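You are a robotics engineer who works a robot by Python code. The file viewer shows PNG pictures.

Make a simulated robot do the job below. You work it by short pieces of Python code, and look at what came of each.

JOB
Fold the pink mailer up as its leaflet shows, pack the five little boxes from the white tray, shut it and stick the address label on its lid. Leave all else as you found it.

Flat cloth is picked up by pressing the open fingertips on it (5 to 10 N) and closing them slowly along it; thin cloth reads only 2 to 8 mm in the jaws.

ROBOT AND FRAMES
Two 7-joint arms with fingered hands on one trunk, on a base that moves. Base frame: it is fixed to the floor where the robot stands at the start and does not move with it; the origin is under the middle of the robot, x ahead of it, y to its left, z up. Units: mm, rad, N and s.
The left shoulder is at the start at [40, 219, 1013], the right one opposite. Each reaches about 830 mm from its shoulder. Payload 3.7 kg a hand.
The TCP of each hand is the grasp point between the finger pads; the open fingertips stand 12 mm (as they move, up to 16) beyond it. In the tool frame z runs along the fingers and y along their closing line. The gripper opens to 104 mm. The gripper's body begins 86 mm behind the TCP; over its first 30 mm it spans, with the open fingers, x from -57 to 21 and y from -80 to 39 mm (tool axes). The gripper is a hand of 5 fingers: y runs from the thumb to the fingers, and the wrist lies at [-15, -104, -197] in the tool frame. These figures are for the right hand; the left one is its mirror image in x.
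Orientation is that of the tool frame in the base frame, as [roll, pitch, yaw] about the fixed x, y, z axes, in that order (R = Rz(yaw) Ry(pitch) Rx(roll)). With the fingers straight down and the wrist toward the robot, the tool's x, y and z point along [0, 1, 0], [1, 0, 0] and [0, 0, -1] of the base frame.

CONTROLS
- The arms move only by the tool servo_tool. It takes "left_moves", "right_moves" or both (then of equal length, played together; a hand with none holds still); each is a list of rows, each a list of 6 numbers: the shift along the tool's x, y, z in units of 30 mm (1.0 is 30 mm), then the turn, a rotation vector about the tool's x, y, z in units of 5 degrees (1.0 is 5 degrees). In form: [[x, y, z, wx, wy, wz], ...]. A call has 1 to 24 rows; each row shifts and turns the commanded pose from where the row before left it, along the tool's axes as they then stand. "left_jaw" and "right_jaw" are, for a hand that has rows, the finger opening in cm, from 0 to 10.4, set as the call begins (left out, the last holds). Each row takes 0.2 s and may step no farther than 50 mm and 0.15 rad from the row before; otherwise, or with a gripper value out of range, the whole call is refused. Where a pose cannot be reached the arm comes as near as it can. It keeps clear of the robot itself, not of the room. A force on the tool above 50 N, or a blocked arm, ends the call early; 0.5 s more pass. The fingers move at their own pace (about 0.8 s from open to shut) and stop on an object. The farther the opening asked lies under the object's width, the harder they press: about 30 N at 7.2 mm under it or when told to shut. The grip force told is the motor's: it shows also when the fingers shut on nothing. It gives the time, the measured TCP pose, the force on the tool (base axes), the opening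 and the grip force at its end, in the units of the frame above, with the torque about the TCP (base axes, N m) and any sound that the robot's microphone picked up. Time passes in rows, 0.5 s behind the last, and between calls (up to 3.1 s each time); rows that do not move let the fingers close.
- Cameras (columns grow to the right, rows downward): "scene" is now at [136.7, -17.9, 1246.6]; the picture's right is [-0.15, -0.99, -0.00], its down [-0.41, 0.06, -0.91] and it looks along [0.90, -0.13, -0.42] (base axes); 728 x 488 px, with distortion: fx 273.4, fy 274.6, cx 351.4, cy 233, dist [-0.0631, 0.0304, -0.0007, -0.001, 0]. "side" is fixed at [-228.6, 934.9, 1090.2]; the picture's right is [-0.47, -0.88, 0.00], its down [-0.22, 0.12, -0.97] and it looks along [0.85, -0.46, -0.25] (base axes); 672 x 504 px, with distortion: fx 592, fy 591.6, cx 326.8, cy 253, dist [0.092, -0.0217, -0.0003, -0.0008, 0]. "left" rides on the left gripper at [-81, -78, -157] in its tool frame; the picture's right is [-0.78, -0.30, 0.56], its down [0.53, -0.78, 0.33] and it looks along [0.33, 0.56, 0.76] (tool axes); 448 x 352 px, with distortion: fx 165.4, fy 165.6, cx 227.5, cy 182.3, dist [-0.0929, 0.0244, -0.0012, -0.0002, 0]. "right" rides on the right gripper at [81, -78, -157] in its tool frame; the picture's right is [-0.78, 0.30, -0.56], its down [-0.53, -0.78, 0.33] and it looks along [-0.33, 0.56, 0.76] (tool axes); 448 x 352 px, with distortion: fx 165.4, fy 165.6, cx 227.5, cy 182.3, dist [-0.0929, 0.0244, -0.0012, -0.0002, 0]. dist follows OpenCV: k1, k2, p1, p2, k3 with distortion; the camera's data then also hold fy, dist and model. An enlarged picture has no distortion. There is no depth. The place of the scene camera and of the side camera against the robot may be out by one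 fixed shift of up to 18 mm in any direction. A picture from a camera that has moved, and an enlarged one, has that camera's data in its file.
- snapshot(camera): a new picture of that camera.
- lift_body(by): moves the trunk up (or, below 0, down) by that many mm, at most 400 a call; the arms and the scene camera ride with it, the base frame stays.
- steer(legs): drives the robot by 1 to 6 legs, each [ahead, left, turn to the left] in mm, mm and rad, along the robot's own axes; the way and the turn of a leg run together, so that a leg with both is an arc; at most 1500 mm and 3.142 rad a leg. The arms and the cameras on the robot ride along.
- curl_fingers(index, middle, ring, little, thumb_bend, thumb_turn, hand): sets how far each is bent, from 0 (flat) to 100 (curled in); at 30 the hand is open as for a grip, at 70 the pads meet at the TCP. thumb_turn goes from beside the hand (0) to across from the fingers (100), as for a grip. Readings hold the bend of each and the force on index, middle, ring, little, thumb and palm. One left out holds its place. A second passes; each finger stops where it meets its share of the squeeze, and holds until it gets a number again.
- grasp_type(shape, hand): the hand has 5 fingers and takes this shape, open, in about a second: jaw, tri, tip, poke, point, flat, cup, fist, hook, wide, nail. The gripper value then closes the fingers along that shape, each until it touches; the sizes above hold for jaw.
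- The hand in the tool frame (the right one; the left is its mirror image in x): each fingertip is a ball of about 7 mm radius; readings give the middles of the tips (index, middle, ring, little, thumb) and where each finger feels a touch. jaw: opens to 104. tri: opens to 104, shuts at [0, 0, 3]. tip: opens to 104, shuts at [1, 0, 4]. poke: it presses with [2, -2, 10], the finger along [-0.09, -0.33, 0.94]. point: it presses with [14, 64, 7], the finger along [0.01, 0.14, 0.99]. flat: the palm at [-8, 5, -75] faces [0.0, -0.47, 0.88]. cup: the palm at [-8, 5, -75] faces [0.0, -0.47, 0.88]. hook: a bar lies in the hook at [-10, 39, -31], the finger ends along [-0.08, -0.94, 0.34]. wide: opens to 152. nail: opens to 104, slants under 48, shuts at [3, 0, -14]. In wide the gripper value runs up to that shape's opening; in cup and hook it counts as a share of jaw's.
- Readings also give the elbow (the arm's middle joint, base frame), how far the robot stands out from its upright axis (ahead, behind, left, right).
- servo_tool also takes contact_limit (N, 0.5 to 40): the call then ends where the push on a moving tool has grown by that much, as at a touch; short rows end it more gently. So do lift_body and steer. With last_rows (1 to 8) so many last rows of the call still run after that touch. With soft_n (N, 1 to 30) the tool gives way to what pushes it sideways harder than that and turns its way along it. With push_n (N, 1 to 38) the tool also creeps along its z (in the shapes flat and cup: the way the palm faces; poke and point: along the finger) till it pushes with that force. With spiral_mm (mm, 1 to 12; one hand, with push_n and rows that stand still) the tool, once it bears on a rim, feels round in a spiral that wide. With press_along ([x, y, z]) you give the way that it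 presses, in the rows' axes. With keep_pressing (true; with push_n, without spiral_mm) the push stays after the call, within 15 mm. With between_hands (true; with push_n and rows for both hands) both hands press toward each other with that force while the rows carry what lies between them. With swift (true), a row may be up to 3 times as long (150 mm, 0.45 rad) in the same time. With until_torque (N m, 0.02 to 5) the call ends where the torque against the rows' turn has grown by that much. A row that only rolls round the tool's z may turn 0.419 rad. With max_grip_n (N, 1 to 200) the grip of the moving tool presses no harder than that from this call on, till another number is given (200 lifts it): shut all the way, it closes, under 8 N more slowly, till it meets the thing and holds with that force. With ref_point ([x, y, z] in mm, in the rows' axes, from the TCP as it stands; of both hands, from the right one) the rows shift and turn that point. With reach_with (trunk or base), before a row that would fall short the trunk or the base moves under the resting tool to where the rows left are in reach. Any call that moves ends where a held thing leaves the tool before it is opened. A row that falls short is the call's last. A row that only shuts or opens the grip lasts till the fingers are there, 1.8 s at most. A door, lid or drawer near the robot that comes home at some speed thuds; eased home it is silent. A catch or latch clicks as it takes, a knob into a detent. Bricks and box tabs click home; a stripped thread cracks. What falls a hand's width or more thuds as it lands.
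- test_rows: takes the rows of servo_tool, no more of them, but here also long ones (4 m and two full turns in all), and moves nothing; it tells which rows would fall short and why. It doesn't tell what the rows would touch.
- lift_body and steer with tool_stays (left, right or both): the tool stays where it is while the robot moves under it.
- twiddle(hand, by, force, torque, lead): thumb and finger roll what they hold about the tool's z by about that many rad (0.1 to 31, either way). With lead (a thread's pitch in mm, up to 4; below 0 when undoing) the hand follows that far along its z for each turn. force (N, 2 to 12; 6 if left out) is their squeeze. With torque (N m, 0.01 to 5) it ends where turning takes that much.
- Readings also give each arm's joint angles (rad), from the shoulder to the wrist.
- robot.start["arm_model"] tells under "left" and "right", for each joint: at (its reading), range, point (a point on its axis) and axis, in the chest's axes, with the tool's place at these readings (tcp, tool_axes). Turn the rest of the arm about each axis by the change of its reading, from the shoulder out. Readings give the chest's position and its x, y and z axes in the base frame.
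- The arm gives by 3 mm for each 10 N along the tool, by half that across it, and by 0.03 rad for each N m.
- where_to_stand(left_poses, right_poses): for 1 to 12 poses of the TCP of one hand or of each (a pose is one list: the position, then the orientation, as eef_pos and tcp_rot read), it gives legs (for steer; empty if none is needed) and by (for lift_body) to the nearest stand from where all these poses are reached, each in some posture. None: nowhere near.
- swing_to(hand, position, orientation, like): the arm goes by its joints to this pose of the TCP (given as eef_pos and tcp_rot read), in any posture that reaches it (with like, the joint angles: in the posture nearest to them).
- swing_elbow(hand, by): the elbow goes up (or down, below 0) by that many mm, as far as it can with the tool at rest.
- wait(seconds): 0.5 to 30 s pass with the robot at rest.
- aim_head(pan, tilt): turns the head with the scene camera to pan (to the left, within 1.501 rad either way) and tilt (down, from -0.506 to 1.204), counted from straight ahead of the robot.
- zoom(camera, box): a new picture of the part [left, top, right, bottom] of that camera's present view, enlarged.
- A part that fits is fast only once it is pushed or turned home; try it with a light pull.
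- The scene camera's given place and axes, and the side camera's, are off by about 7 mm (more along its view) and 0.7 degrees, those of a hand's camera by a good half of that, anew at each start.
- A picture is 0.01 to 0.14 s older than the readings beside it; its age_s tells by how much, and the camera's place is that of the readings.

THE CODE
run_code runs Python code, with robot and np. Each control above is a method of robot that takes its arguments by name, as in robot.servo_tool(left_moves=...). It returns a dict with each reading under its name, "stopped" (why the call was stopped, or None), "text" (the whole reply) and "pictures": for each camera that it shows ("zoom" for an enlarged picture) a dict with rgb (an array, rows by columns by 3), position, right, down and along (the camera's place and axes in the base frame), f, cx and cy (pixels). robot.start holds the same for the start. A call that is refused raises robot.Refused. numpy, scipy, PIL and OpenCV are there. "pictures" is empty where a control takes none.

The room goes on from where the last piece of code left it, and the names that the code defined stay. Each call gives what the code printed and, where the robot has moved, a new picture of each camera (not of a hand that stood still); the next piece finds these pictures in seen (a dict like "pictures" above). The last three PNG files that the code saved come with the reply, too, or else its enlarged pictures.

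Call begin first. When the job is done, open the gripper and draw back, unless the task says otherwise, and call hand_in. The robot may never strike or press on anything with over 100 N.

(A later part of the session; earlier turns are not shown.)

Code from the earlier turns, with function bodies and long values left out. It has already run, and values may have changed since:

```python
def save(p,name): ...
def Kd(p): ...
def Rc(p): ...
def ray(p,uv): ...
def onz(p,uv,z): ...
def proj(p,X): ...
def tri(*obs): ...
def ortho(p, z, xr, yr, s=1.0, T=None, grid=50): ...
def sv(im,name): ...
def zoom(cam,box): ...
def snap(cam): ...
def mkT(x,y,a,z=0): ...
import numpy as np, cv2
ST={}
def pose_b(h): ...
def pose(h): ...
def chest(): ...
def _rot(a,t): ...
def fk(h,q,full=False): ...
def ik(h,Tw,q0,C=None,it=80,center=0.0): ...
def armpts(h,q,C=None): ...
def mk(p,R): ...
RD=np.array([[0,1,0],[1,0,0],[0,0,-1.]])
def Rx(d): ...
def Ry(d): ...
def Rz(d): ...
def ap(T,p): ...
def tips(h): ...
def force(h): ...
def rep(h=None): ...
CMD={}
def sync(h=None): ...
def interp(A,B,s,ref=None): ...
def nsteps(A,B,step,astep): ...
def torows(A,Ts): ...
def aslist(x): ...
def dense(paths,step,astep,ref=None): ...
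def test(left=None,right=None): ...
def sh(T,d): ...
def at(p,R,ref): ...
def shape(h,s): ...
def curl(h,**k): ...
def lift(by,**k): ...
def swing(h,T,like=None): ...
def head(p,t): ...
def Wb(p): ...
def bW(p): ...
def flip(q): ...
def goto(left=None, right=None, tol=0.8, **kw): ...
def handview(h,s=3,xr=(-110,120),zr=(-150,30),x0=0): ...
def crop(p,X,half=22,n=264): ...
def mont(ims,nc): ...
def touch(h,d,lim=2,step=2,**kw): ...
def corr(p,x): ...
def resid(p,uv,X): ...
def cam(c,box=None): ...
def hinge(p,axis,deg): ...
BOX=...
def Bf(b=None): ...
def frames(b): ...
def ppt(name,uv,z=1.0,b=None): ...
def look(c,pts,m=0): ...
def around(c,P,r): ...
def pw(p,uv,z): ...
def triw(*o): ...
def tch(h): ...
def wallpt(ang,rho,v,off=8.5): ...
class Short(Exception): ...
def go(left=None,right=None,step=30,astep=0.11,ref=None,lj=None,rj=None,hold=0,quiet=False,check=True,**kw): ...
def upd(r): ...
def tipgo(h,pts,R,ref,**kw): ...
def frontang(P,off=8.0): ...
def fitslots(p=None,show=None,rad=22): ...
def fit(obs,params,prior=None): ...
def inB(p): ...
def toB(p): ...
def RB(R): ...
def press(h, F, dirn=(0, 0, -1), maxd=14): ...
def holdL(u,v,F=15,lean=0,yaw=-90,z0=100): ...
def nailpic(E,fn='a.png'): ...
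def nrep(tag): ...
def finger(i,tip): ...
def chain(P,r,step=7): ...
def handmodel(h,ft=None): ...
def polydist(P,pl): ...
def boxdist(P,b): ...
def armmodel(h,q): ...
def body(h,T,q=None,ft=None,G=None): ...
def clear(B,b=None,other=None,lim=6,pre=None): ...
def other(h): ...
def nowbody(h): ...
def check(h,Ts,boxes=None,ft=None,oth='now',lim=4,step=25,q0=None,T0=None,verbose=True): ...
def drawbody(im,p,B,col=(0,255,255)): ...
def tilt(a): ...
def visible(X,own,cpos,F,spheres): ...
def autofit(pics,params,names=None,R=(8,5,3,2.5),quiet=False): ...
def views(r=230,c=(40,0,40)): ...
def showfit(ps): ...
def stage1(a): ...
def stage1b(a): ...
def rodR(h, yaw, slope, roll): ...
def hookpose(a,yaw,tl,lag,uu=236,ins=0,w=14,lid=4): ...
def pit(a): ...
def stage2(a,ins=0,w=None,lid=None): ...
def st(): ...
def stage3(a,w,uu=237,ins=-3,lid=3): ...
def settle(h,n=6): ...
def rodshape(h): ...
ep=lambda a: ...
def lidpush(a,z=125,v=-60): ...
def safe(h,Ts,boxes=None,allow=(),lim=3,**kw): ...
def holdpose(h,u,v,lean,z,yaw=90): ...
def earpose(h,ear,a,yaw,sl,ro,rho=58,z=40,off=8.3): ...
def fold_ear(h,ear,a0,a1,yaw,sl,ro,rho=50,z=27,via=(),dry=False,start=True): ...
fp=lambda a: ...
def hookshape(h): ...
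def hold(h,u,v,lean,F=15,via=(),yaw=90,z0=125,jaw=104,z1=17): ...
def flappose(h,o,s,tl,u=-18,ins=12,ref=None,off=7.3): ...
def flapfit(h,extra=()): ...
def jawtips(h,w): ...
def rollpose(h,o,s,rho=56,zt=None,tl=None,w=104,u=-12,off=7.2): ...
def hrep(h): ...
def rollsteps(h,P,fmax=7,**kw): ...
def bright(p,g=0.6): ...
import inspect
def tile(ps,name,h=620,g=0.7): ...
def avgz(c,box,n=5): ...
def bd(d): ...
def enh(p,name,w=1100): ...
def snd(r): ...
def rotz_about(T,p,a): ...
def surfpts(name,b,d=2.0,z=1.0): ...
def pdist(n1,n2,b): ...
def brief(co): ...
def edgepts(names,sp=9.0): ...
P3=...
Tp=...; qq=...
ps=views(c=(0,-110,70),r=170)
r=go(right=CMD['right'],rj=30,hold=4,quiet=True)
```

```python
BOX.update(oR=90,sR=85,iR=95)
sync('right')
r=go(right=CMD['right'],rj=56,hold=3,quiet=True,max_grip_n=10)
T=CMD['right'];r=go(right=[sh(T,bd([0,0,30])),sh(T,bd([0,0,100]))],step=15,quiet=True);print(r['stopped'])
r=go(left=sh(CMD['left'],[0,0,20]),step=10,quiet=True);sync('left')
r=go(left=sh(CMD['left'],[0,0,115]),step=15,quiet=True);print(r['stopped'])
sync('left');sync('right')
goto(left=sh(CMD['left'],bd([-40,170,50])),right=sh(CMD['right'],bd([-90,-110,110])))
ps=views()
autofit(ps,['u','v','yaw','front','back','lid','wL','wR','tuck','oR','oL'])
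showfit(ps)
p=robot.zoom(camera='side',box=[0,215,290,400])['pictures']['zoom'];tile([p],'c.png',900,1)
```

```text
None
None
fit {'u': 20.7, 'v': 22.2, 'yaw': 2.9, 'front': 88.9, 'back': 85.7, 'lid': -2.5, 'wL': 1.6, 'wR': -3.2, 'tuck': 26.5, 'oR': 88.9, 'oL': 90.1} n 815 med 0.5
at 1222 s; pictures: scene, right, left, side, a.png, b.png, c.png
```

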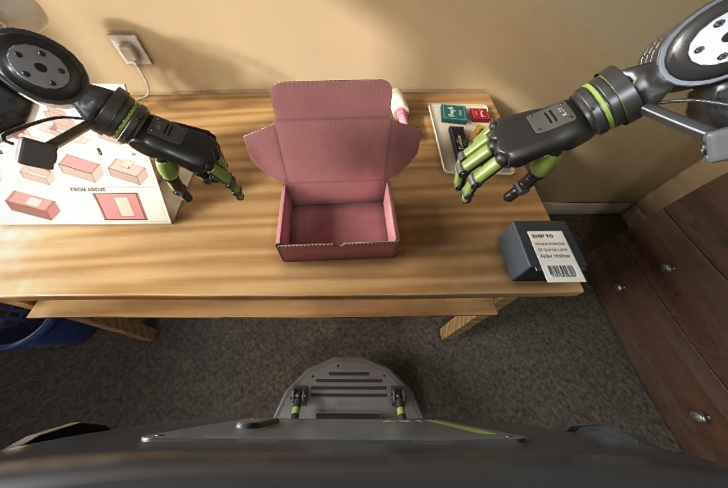

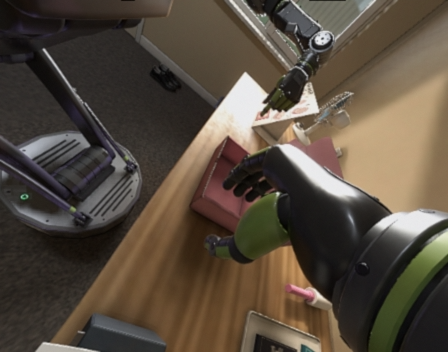

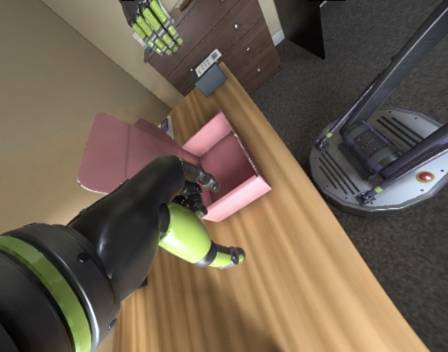

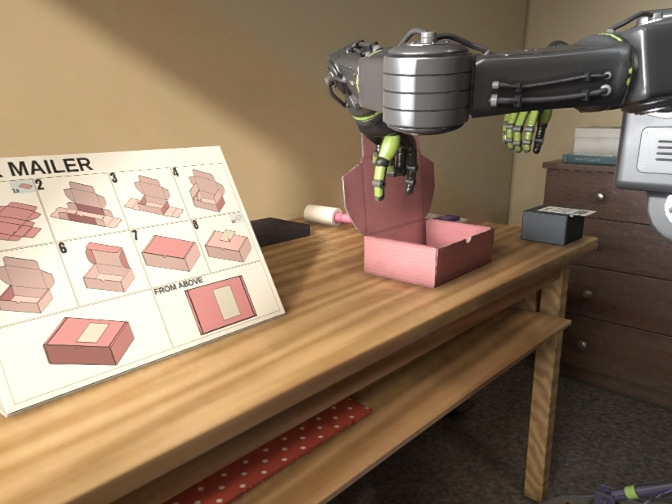

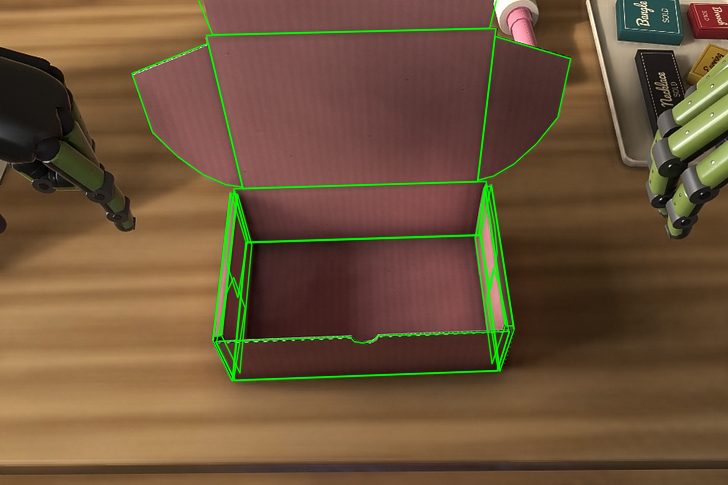

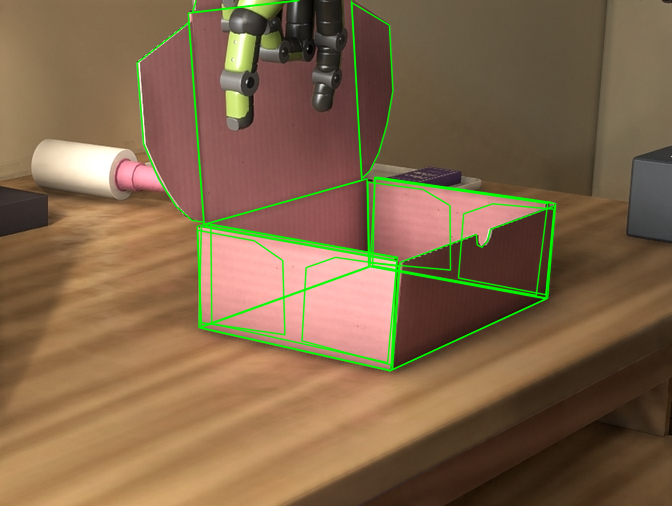

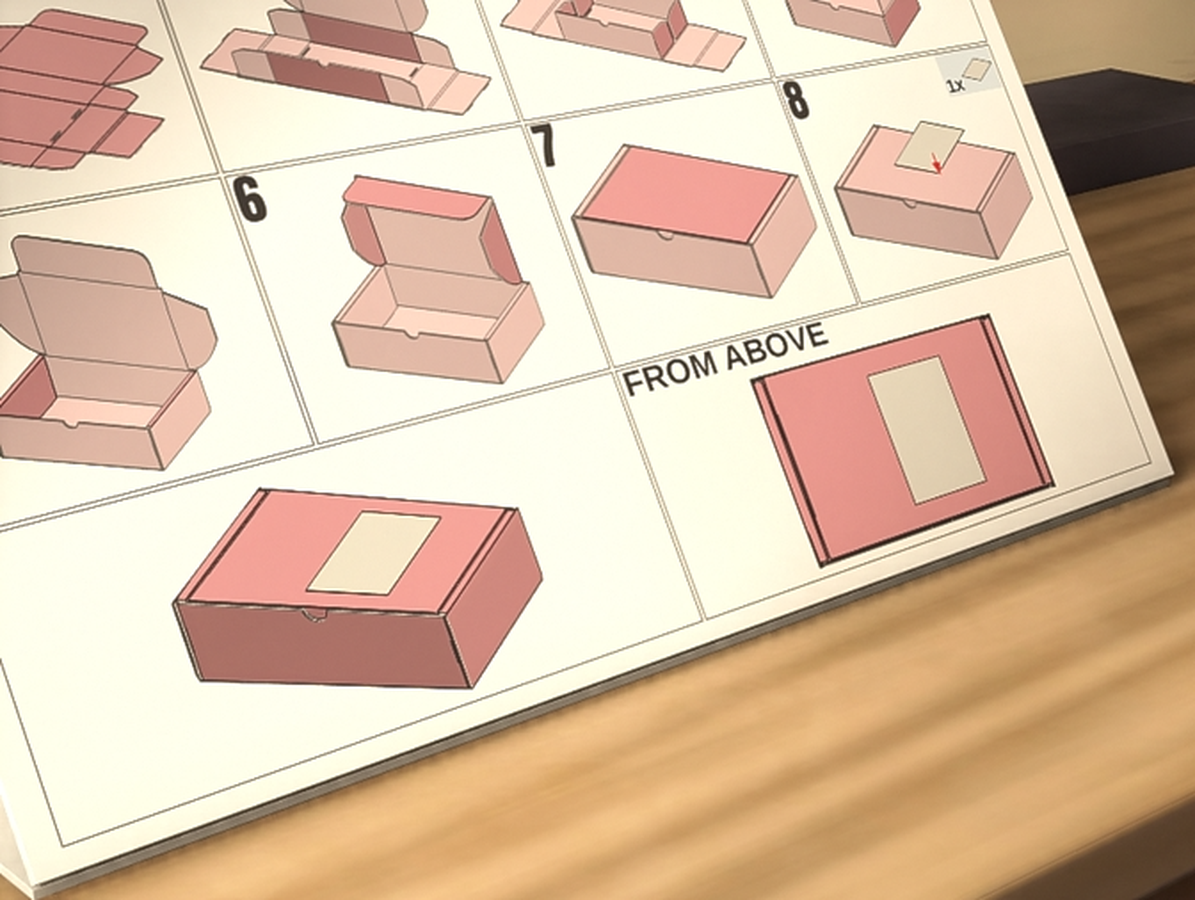

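```python
BOX.update(tuck=0)
ps=views(c=(70,0,170),r=200);autofit(ps,['u','v','yaw','front','back','lid','wL','wR','tuck'],R=(5,3,2.5));showfit(ps)
def tuckpose(h,lid,phi,e=35,d=48,vv=90,yaw=10,gap=0):
    sg=1 if h=='left' else -1
    b=dict(BOX,lid=lid,tuck=phi)
    Pt=ppt('lid',(307.5-e,sg*vv),2+7+gap,b);Pf=ppt('tuck',(307.5+d,sg*vv),-7-gap,b)
    y=Pf-Pt;L=np.linalg.norm(y);y/=L;z=bd([0,-sg,0]);x=np.cross(y,z)
    z=z*np.cos(np.radians(yaw))+sg*x*np.sin(np.radians(yaw));x=np.cross(y,z)
    return mk((Pf+Pt)/2-3.5*z,np.c_[x,y,z]),b,L-14.4
T,b,w=tuckpose('left',-2.5,0,gap=4);print(toB(T[:3,3]).round(0),T[:3,:3].round(2),w)
def tiptips(h,w):
    m=-1 if h=='left' else 1
    return [[0,w/2+7.2,3.7],[-9.3*m,-4,-48.5],[-25*m,-7,-56],[-36.5*m,-8.5,-62],[0,-w/2-7.2,3.3]]
seq=[(-2.5,0,4),(-15,0,2),(-30,0,2),(-48,0,2),(-22,0,2),(-22,30,0),(-22,60,0),(-22,92,0)]
qq=np.array(ST['left_joint angles']);Tp=pose('left')
Tpre=[sh(T,bd([-60,120,0])),sh(T,bd([-5,70,0]))]
for Tn in Tpre:
    qq,res=check('left',[Tn],lim=12,q0=qq,T0=Tp,oth=None);Tp=Tn
for lid,phi,g in seq:
    Tn,b,w=tuckpose('left',lid,phi,gap=g);print(lid,phi,round(w),end=' ')
    qq,res=check('left',[Tn],[b],ft=tiptips('left',w),lim=8,q0=qq,T0=Tp,oth=None);Tp=Tn
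```

```text
fit {'u': 21.2, 'v': 22.2, 'yaw': 2.8, 'front': 88.6, 'back': 86.3, 'lid': -3.1, 'wL': 1.5, 'wR': -3.3, 'tuck': 2.5} n 650 med 0.56
[102.  93. 236.] [[ 0.9   0.38  0.21]
 [ 0.22  0.02 -0.98]
 [-0.37  0.92 -0.07]] 72.0002314811714
0 q [ 0.33  0.68 -0.17  1.35  2.83 -1.15 -1.32] margin 0.03  {'wrist/leaf': -5.3, 'fore/leaf': -1.1}
0 q [ 0.53  0.55 -0.29  1.17  2.75 -1.12 -1.35] margin 0.06  {'wrist/leaf': -23.7, 'fore/leaf': -19.8, 'thumb/wL': 9.7}
-2.5 0 72 0 q [ 0.54  0.45 -0.35  1.24  2.7  -0.99 -1.39] margin 0.13  {'thumb/wL': 5.1, 'wrist/leaf': 14.4, 'thumb/lid': 3.5, 'index/tuck': 1.4, 'thenar/wL': 5.5, 'middle/lid': 6.7, 'middle/wL': 5.8}
-15 0 71 0 q [ 0.63  0.45 -0.41  1.13  2.69 -0.92 -1.25] margin 0.16  {'index/tuck': -0.9, 'ring/wL': 0.0, 'little/wL': 6.0, 'middle/lid': 6.7, 'thumb/lid': 1.5, 'middle/wL': 6.0, 'thumb/wL': 7.0, 'thenar/wL': 4.0}
-30 0 71 0 q [ 0.73  0.46 -0.53  1.02  2.68 -0.82 -1.02] margin 0.17  {'index/tuck': -0.9, 'ring/wL': 0.6, 'little/wL': 4.5, 'middle/lid': 6.7, 'thumb/lid': 1.5, 'middle/wL': 6.0, 'thumb/wL': 7.0, 'thenar/wL': 4.0}
-48 0 71 0 q [ 0.86  0.44 -0.69  0.82  2.65 -0.77 -0.74] margin 0.19  {'little/wL': 2.9, 'index/tuck': -0.9, 'ring/wL': -0.4, 'middle/lid': 6.7, 'thumb/lid': 1.5, 'middle/wL': 6.0, 'thumb/wL': 7.0, 'thenar/wL': 4.0}
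-22 0 71 0 q [ 0.67  0.46 -0.47  1.08  2.69 -0.87 -1.15] margin 0.17  {'thenar/wL': -12.4, 'thumb/lid': -7.7, 'thumb/wL': -4.5, 'middle/lid': 6.7, 'index/tuck': -0.9, 'middle/wL': 6.0}
-22 30 67 0 q [ 0.71  0.36 -0.37  0.9   2.7  -1.17 -1.49] margin 0.17  {'middle/lid': 6.6, 'thumb/lid': -0.5, 'middle/wL': 5.7, 'ring/wL': 6.3, 'thumb/wL': 0.8, 'thenar/wL': 3.3, 'index/tuck': -1.3, 'middle/tuck': 7.2}
-22 60 59 0 q [ 0.8   0.29 -0.34  0.68  2.68 -1.48 -1.78] margin 0.17  {'thumb/lid': -4.0, 'ring/wL': 4.2, 'thumb/wL': -3.5, 'thenar/wL': 1.0, 'index/tuck': -0.2, 'middle/tuck': 6.9}
-22 92 45 0 q [ 1.01  0.21 -0.35  0.24  2.6  -1.89 -2.16] margin 0.12 IKERR 5 {'thumb/lid': -9.2, 'ring/wL': 2.9, 'thumb/wL': -8.6, 'thenar/wL': -7.5, 'index/tuck': -0.2, 'middle/tuck': 7.5}
at 1222 s; pictures: a.png, b.png
```

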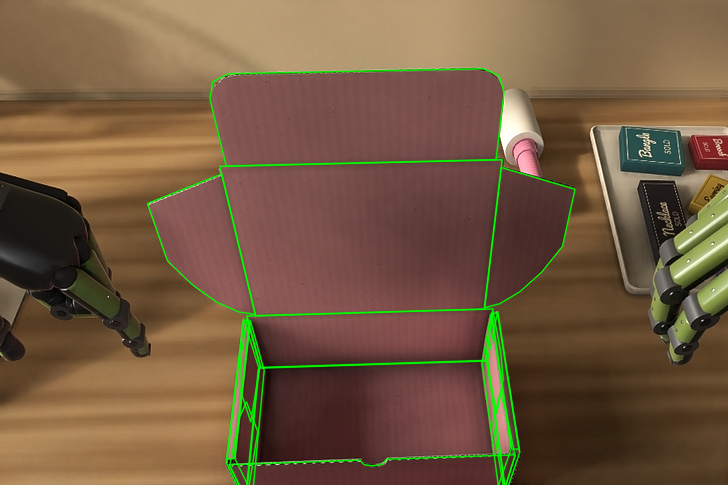

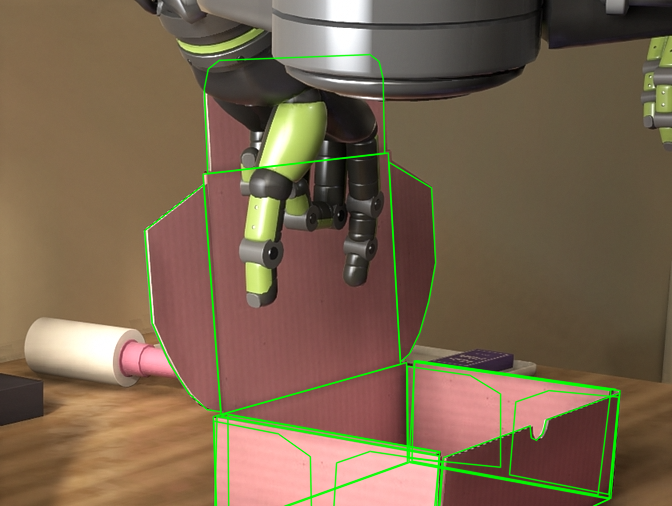

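```python
p1=robot.zoom(camera='right',box=[0,0,260,260])['pictures']['zoom']
p2=robot.zoom(camera='left',box=[230,20,448,260])['pictures']['zoom']
tile([p1,p2],'a.png',750,0.6)
print(ST['stands out'],ST['chest position'],bW(np.array(ST['chest position'])), ST['trunk travel left (down, up)'])
p=cam('scene');
for uv in [(345,357),(275,400),(418,400),(345,317),(345,298),(490,335),(130,335)]:
    print(uv,[ (z,np.round(bW(pw(p,uv,z+750)),0).tolist()) for z in (-750,-620,-300,-200,0)])
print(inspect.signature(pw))
```

```text
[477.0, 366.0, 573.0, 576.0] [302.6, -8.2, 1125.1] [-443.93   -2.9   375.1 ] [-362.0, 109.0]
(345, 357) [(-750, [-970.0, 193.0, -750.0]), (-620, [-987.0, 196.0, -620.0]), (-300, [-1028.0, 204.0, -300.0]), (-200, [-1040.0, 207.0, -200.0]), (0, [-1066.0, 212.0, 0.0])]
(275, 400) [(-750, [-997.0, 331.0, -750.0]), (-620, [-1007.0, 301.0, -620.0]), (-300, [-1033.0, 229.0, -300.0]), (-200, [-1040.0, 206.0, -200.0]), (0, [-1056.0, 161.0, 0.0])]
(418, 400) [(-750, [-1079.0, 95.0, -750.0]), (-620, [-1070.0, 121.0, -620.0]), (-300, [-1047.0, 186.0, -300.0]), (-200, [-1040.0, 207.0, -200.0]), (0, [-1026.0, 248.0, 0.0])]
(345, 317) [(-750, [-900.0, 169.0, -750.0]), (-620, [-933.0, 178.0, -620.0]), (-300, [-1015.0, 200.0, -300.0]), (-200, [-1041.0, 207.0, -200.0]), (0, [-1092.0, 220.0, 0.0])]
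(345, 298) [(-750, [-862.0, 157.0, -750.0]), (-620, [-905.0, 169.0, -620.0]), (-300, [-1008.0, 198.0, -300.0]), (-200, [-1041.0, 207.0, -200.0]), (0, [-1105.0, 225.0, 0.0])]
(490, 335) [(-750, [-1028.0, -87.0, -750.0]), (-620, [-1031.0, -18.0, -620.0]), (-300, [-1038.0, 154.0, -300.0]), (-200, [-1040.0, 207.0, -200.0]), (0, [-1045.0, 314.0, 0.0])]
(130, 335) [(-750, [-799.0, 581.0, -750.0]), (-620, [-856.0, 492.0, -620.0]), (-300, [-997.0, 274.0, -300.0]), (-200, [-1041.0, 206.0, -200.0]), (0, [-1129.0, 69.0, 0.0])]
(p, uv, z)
at 1222 s; pictures: a.png
```

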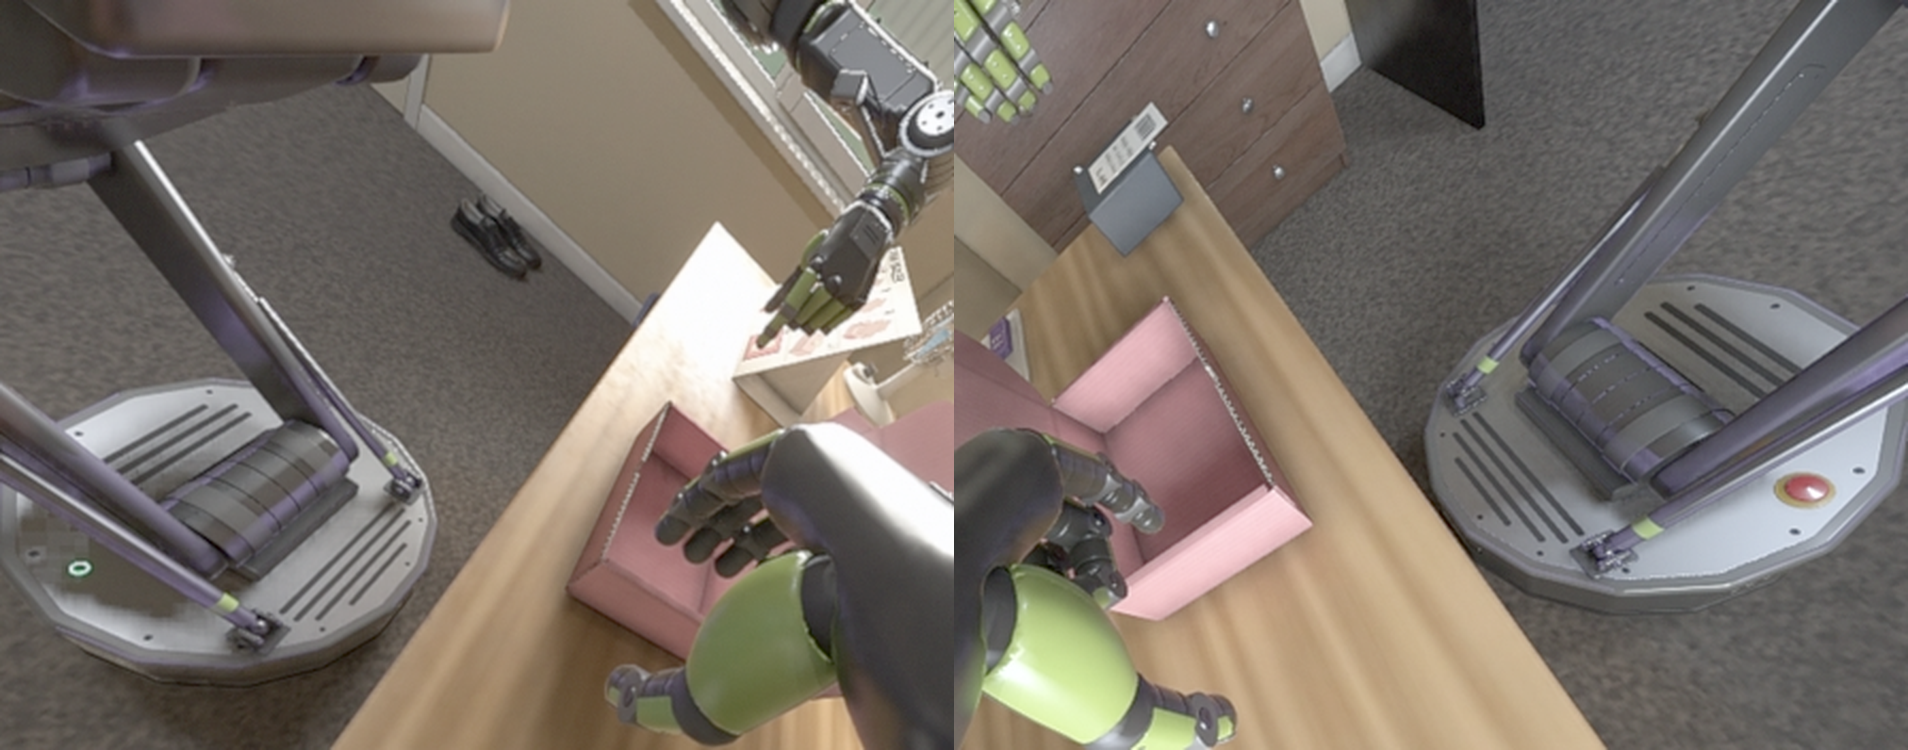

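```python
p=cam('scene')
for nm,uv in [('base front',(345,357)),('base l',(275,400)),('base r',(418,400)),('strut',(298,392)),('shelf edge',(345,316)),('shelf r',(495,313)),('table edge',(345,293)),('legR',(440,337))]:
    print(nm,[np.round(pw(p,uv,z),0).tolist() for z in (-750,-620,-400,-200,0)])
s=cam('side')
for nm,uv in [('shelf corner',(597,320)),('table corner',(597,238)),('leg foot',(538,500)),('base',(640,497)),('chest low',(640,190))]:
    print(nm,[np.round(pw(s,uv,z),0).tolist() for z in (-750,-620,-400,-200,-180,0,150)])
print(np.round(triw((p,(495,313)),(s,(597,320))),0) if True else '')
```

```text
base front [[-162.0, 15.0, -750.0], [-179.0, 12.0, -620.0], [-207.0, 8.0, -400.0], [-233.0, 4.0, -200.0], [-259.0, 0.0, 0.0]]
base l [[-332.0, 300.0, -750.0], [-332.0, 269.0, -620.0], [-331.0, 217.0, -400.0], [-331.0, 169.0, -200.0], [-330.0, 121.0, 0.0]]
base r [[-328.0, -290.0, -750.0], [-328.0, -262.0, -620.0], [-328.0, -215.0, -400.0], [-328.0, -172.0, -200.0], [-329.0, -128.0, 0.0]]
strut [[-301.0, 208.0, -750.0], [-304.0, 186.0, -620.0], [-309.0, 149.0, -400.0], [-313.0, 116.0, -200.0], [-317.0, 82.0, 0.0]]
shelf edge [[18.0, 18.0, -750.0], [-16.0, 16.0, -620.0], [-75.0, 11.0, -400.0], [-129.0, 6.0, -200.0], [-182.0, 2.0, 0.0]]
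shelf r [[33.0, -706.0, -750.0], [-4.0, -636.0, -620.0], [-65.0, -518.0, -400.0], [-121.0, -411.0, -200.0], [-176.0, -304.0, 0.0]]
table edge [[132.0, 21.0, -750.0], [85.0, 18.0, -620.0], [7.0, 12.0, -400.0], [-64.0, 8.0, -200.0], [-135.0, 3.0, 0.0]]
legR [[-77.0, -419.0, -750.0], [-102.0, -378.0, -620.0], [-145.0, -309.0, -400.0], [-184.0, -246.0, -200.0], [-223.0, -183.0, 0.0]]
shelf corner [[303.0, -2025.0, -750.0], [192.0, -1657.0, -620.0], [3.0, -1034.0, -400.0], [-168.0, -468.0, -200.0], [-185.0, -411.0, -180.0], [-339.0, 99.0, 0.0], [-467.0, 524.0, 150.0]]
table corner [[973.0, -3988.0, -750.0], [782.0, -3386.0, -620.0], [458.0, -2366.0, -400.0], [164.0, -1438.0, -200.0], [134.0, -1346.0, -180.0], [-131.0, -511.0, 0.0], [-351.0, 184.0, 150.0]]
leg foot [[-77.0, -436.0, -750.0], [-143.0, -258.0, -620.0], [-254.0, 44.0, -400.0], [-356.0, 319.0, -200.0], [-366.0, 346.0, -180.0], [-457.0, 593.0, 0.0], [-533.0, 799.0, 150.0]]
base [[-274.0, -651.0, -750.0], [-316.0, -447.0, -620.0], [-388.0, -102.0, -400.0], [-453.0, 212.0, -200.0], [-460.0, 243.0, -180.0], [-518.0, 526.0, 0.0], [-567.0, 761.0, 150.0]]
chest low [[1554.0, -7151.0, -750.0], [1293.0, -6171.0, -620.0], [852.0, -4511.0, -400.0], [451.0, -3003.0, -200.0], [411.0, -2852.0, -180.0], [50.0, -1494.0, 0.0], [-251.0, -363.0, 150.0]]
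Traceback (most recent call last):
  File "code148", line 7, in <module>
    print(np.round(triw((p,(495,313)),(s,(597,320))),0) if True else '')
          ~~~~~~~~^^^^^^^^^^^^^^^^^^^^^^^^^^^^^^^^^^^^^
ValueError: setting an array element with a sequence. The requested array has an inhomogeneous shape after 1 dimensions. The detected shape was (2,) + inhomogeneous part.
at 1222 s; pictures: none, as the robot has not moved
```

```python
T=mk([-40,-330,260],RB(Rz(80)@Ry(-15)@RD));q,res=check('right',[T],lim=30)
goto(right=T)
TR0=around('scene',[370,-360,15],185)
TRS=around('side',[300,-380,15],120)
save(TR0,'a.png');tile([TRS],'b.png',500,1)
print(TR0['rgb'].shape,TR0['f'])
```

```text
0 q [ 0.99  1.33 -0.71  1.63  2.29 -1.49 -1.12] margin 0.52  {}
(485, 728, 3) 1037.9
at 1226 s; pictures: scene, right, side, a.png, b.png
```

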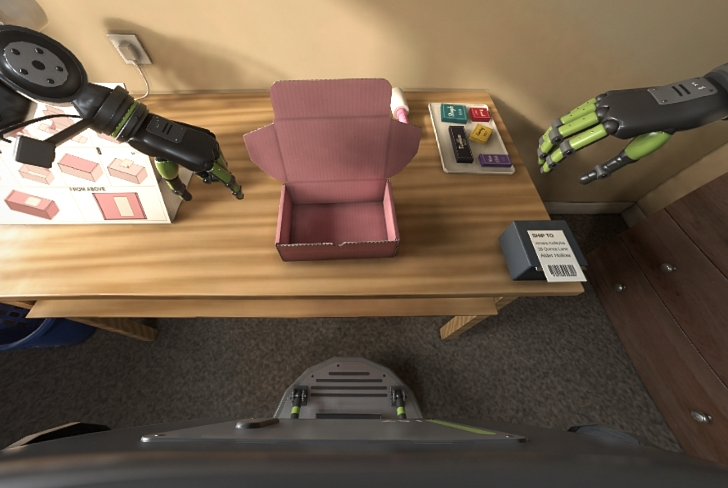

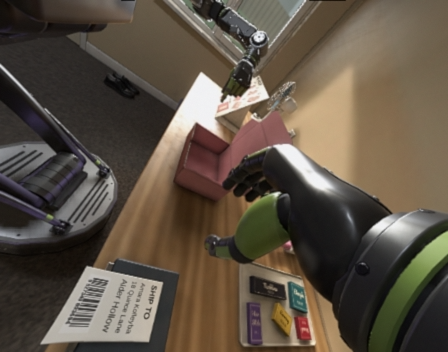

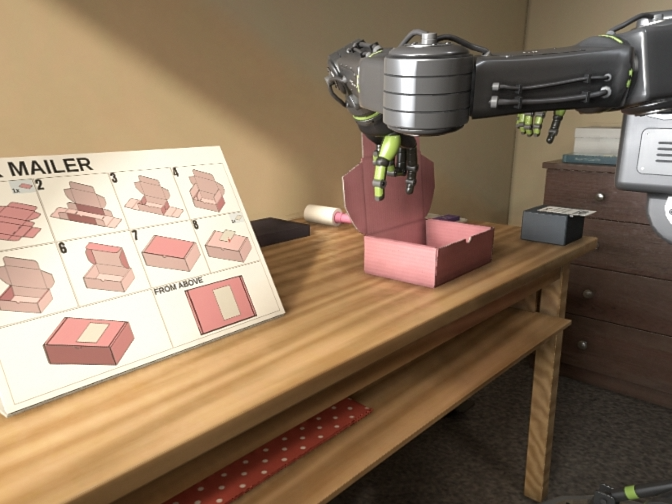

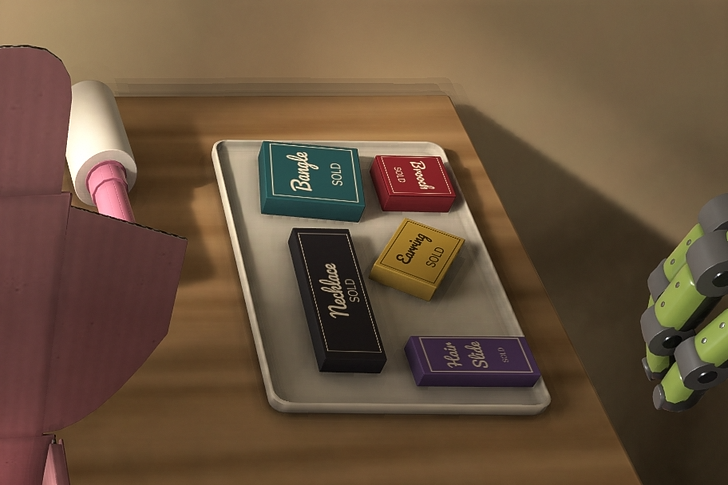

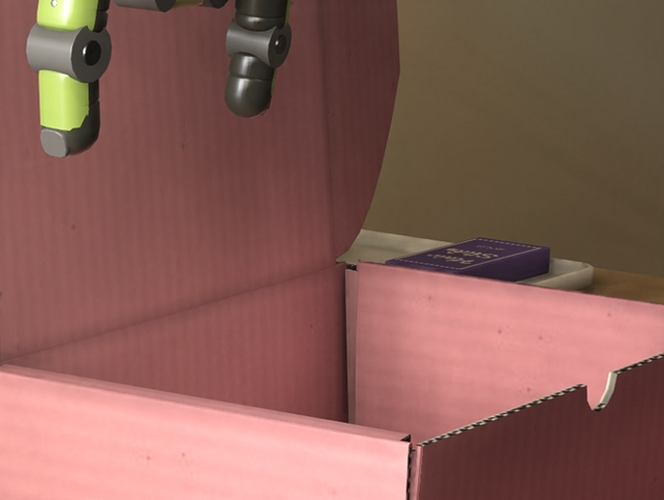

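```python
p=cam('scene')
print([np.round(pw(p,uv,-750),0).tolist() for uv in [(590,285),(665,420),(560,213)]])
r=robot.steer(legs=[[90,0,0]],tool_stays='both');upd(r);print(r['stopped'],ST['robot x, y, heading'],bW(np.array(ST['chest position'])).round(0),ST['stands out'])
sync('left');sync('right');print(pose('left')[:3,3].round(0),pose('right')[:3,3].round(0))
TR1=around('scene',[370,-360,15],185);save(TR1,'a.png')
p=robot.zoom(camera='side',box=[500,150,672,400])['pictures']['zoom'];tile([p],'b.png',600,0.7)
```

```text
[[174.0, -1244.0, -750.0], [-384.0, -1264.0, -750.0], [631.0, -1271.0, -750.0]]
None [383.4, 21.2, 0.341] [-359.   -3.  376.] [386.0, 367.0, 596.0, 597.0]
[-36. 229. 191.] [ -45. -334.  261.]
at 1228 s; pictures: scene, right, left, side, a.png, b.png
```

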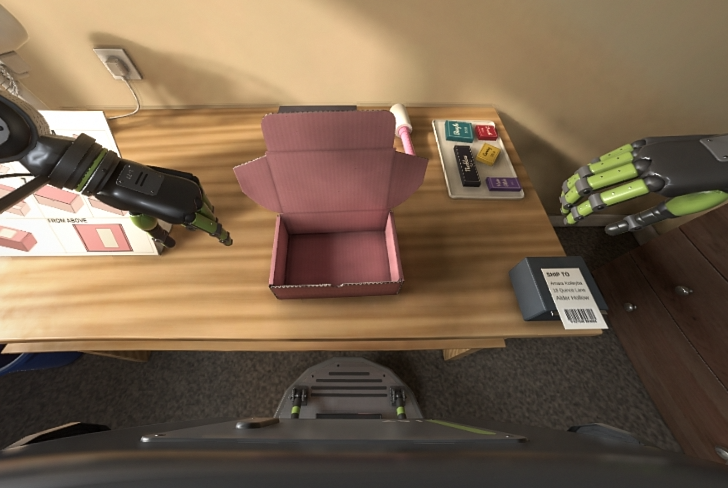

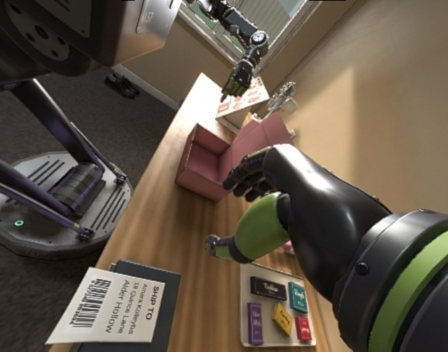

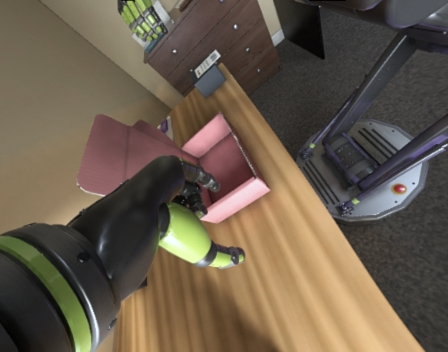

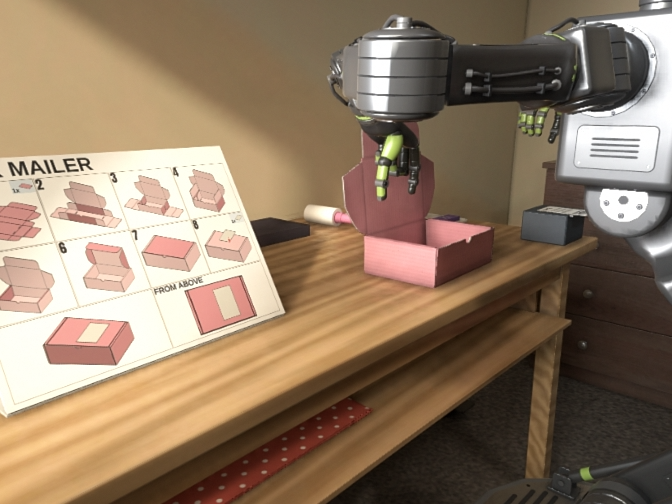

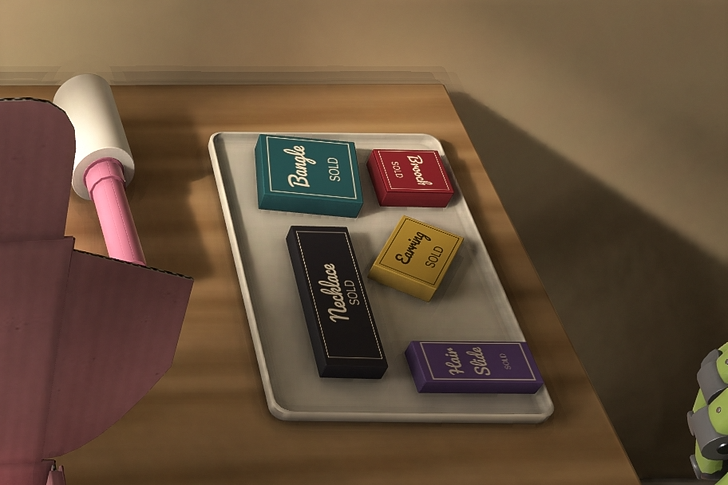

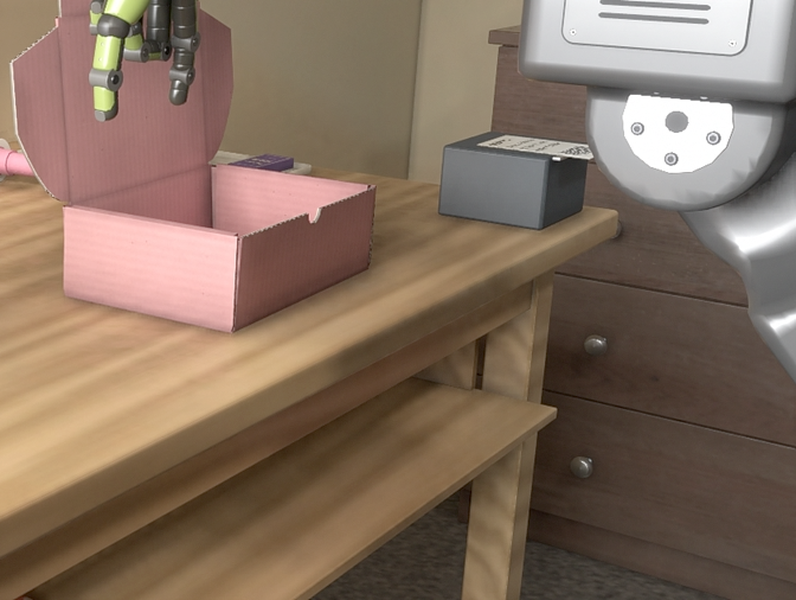

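```python
def tuckpose(h,lid,phi,e=35,d=48,vt=94,vi=84,yaw=10,gap=0):
    sg=1 if h=='left' else -1
    b=dict(BOX,lid=lid,tuck=phi)
    Pt=ppt('lid',(307.5-e,sg*vt),2+7+gap,b);Pf=ppt('tuck',(307.5+d,sg*vi),-7-gap,b)
    y=Pf-Pt;L=np.linalg.norm(y);y/=L;z=bd([0,-sg,0]);z=z-y*(z@y);z/=np.linalg.norm(z);x=np.cross(y,z)
    z=z*np.cos(np.radians(yaw))+sg*x*np.sin(np.radians(yaw));x=np.cross(y,z)
    return mk((Pf+Pt)/2-3.5*z,np.c_[x,y,z]),b,L-14.4
ps=views(c=(70,0,150),r=200);autofit(ps,['u','v','yaw','front','back','lid','wL','wR','tuck'],R=(5,3,2.5))
HL=holdpose('left',0,42,0,11)
ql,res=check('left',[holdpose('left',0,60,0,150),holdpose('left',0,42,0,125),holdpose('left',0,42,0,22),HL],lim=4)
LB=body('left',HL,ql)
T,b,w=tuckpose('right',BOX['lid'],0,gap=5)
seq=[(BOX['lid'],0,5),(-10,0,2),(-20,0,2),(-30,0,2),(-40,0,2),(-48,0,2),(-40,0,2),(-30,0,2),(-22,0,2),(-22,15,0),(-22,30,0),(-22,45,0),(-22,60,0),(-22,75,0),(-22,92,0)]
qq=np.array(ST['right_joint angles']);Tp=pose('right')
Tpre=[sh(T,bd([-70,-130,20])),sh(T,bd([-8,-80,0]))]
for Tn in Tpre:
    qq,res=check('right',[Tn],ft=tiptips('right',w),lim=12,q0=qq,T0=Tp,oth=LB);Tp=Tn
for lid,phi,g in seq:
    Tn,b,w=tuckpose('right',lid,phi,gap=g);print(round(lid),phi,round(w),end=' ')
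    qq,res=check('right',[Tn],[b],ft=tiptips('right',w),lim=3,q0=qq,T0=Tp,oth=LB,step=300);Tp=Tn
print(clear(LB,b,lim=40))
```

```text
fit {'u': 21.0, 'v': 22.0, 'yaw': 2.8, 'front': 88.6, 'back': 85.9, 'lid': -2.7, 'wL': 1.6, 'wR': -3.1, 'tuck': 2.4} n 739 med 0.58
0 q [ 1.33  0.87 -1.38  2.05  1.69 -1.05 -0.42] margin 0.33  {}
1 q [ 1.29  0.81 -1.42  2.03  1.61 -1.   -0.39] margin 0.47  {}
2 q [ 1.11  0.78 -1.52  1.91  1.47 -0.84 -0.5 ] margin 0.5  {}
3 q [ 1.09  0.77 -1.53  1.89  1.46 -0.82 -0.52] margin 0.62  {'index/base': 1.1, 'thumb/base': 1.0, 'index/table': 3.1, 'thumb/table': 3.0}
0 q [ 0.17  0.83 -0.17  1.69  2.83 -1.04 -1.24] margin 0.03  {}
0 q [ 0.4   0.66 -0.35  1.5   2.72 -1.01 -1.26] margin 0.06  {}
-3 0 73 0 q [ 0.44  0.54 -0.46  1.56  2.64 -0.84 -1.27] margin 0.23  {'index/tuck': 1.7, 'elbow/disp': 5.1}
-10 0 72 0 q [ 0.5   0.52 -0.49  1.49  2.63 -0.84 -1.23] margin 0.23  {'thumb/lid': 1.5, 'index/tuck': -2.0, 'elbow/disp': 2.9}
-20 0 72 0 q [ 0.57  0.53 -0.57  1.42  2.63 -0.78 -1.07] margin 0.23  {'index/tuck': -2.0, 'middle/tuck': 2.9, 'elbow/disp': 5.4, 'thumb/lid': 1.5}
-30 0 72 0 q [ 0.65  0.54 -0.65  1.33  2.63 -0.73 -0.92] margin 0.23  {'index/tuck': -2.0, 'middle/tuck': 2.9, 'elbow/disp': 14.7, 'thumb/lid': 1.5}
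-40 0 72 0 q [ 0.73  0.53 -0.75  1.23  2.62 -0.71 -0.77] margin 0.24  {'index/tuck': -2.0, 'middle/tuck': 2.9, 'thumb/lid': 1.5}
-48 0 72 0 q [ 0.78  0.52 -0.82  1.15  2.62 -0.7  -0.65] margin 0.24  {'thumb/lid': 1.5, 'index/tuck': -2.0}
-40 0 72 0 q [ 0.73  0.53 -0.75  1.23  2.63 -0.71 -0.77] margin 0.23  {'thumb/lid': 1.5, 'index/tuck': -2.0}
-30 0 72 0 q [ 0.65  0.54 -0.66  1.33  2.63 -0.73 -0.92] margin 0.23  {'thumb/lid': -8.2, 'thumb/wR': -3.3, 'thenar/wR': -5.1, 'index/tuck': -2.0}
-22 0 72 0 q [ 0.59  0.54 -0.59  1.4   2.64 -0.77 -1.05] margin 0.23  {'thumb/lid': 1.5, 'index/tuck': -2.0, 'elbow/disp': 12.1}
-22 15 70 0 q [ 0.57  0.48 -0.52  1.35  2.63 -0.89 -1.24] margin 0.23  {'thumb/lid': -0.5, 'elbow/disp': 2.4, 'index/tuck': -3.2, 'thumb/wR': 2.7}
-22 30 68 0 q [ 0.56  0.44 -0.47  1.32  2.63 -1.   -1.38] margin 0.23  {'thumb/lid': -0.5, 'thumb/wR': 1.1, 'elbow/disp': -2.3, 'index/tuck': -1.8, 'upper/disp': 13.7}
-22 45 64 0 q [ 0.56  0.41 -0.44  1.28  2.62 -1.1  -1.52] margin 0.24  {'thumb/lid': -0.5, 'thumb/wR': -0.7, 'upper/disp': 12.2, 'elbow/disp': -3.8, 'index/tuck': -0.2}
-22 60 60 0 q [ 0.57  0.38 -0.41  1.23  2.61 -1.21 -1.66] margin 0.25  {'thumb/lid': -2.1, 'thumb/wR': -2.7, 'upper/disp': 12.5, 'elbow/disp': -3.5, 'index/tuck': -0.2}
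-22 75 54 0 q [ 0.59  0.36 -0.4   1.19  2.59 -1.32 -1.8 ] margin 0.26  {'thumb/lid': -4.0, 'thumb/wR': -4.7, 'upper/disp': 14.9, 'elbow/disp': -1.1, 'index/tuck': -0.2}
-22 92 46 0 q [ 0.61  0.34 -0.38  1.13  2.56 -1.44 -1.96] margin 0.29  {'thumb/lid': -5.5, 'thumb/wR': -6.6, 'elbow/disp': 3.4, 'index/tuck': -0.2}
{('index', 'base'): 1.1, ('middle', 'base'): 31.6, ('ring', 'base'): 36.1, ('thumb', 'base'): 1.0, ('little', 'back'): 35.3, ('palm', 'back'): 34.1, ('little', 'lid'): 35.3, ('palm', 'lid'): 34.2, ('thumb', 'eFL'): 8.3, ('thenar', 'eFL'): 22.7, ('thumb', 'eBL'): 15.8, ('thenar', 'eBL'): 29.1, ('thumb', 'oL'): 14.5, ('thenar', 'oL'): 24.4, ('wrist', 'oL'): 39.0, ('thumb', 'sL'): 22.5, ('thenar', 'sL'): 17.5, ('wrist', 'sL'): 35.3, ('thumb', 'iL'): 6.5, ('thenar', 'iL'): 16.4, ('wrist', 'iL'): 36.0, ('index', 'table'): 3.1, ('middle', 'table'): 33.6, ('ring', 'table'): 38.1, ('thumb', 'table'): 3.0}
at 1228 s; pictures: 1646_zoom.png, 1648_zoom.png
```

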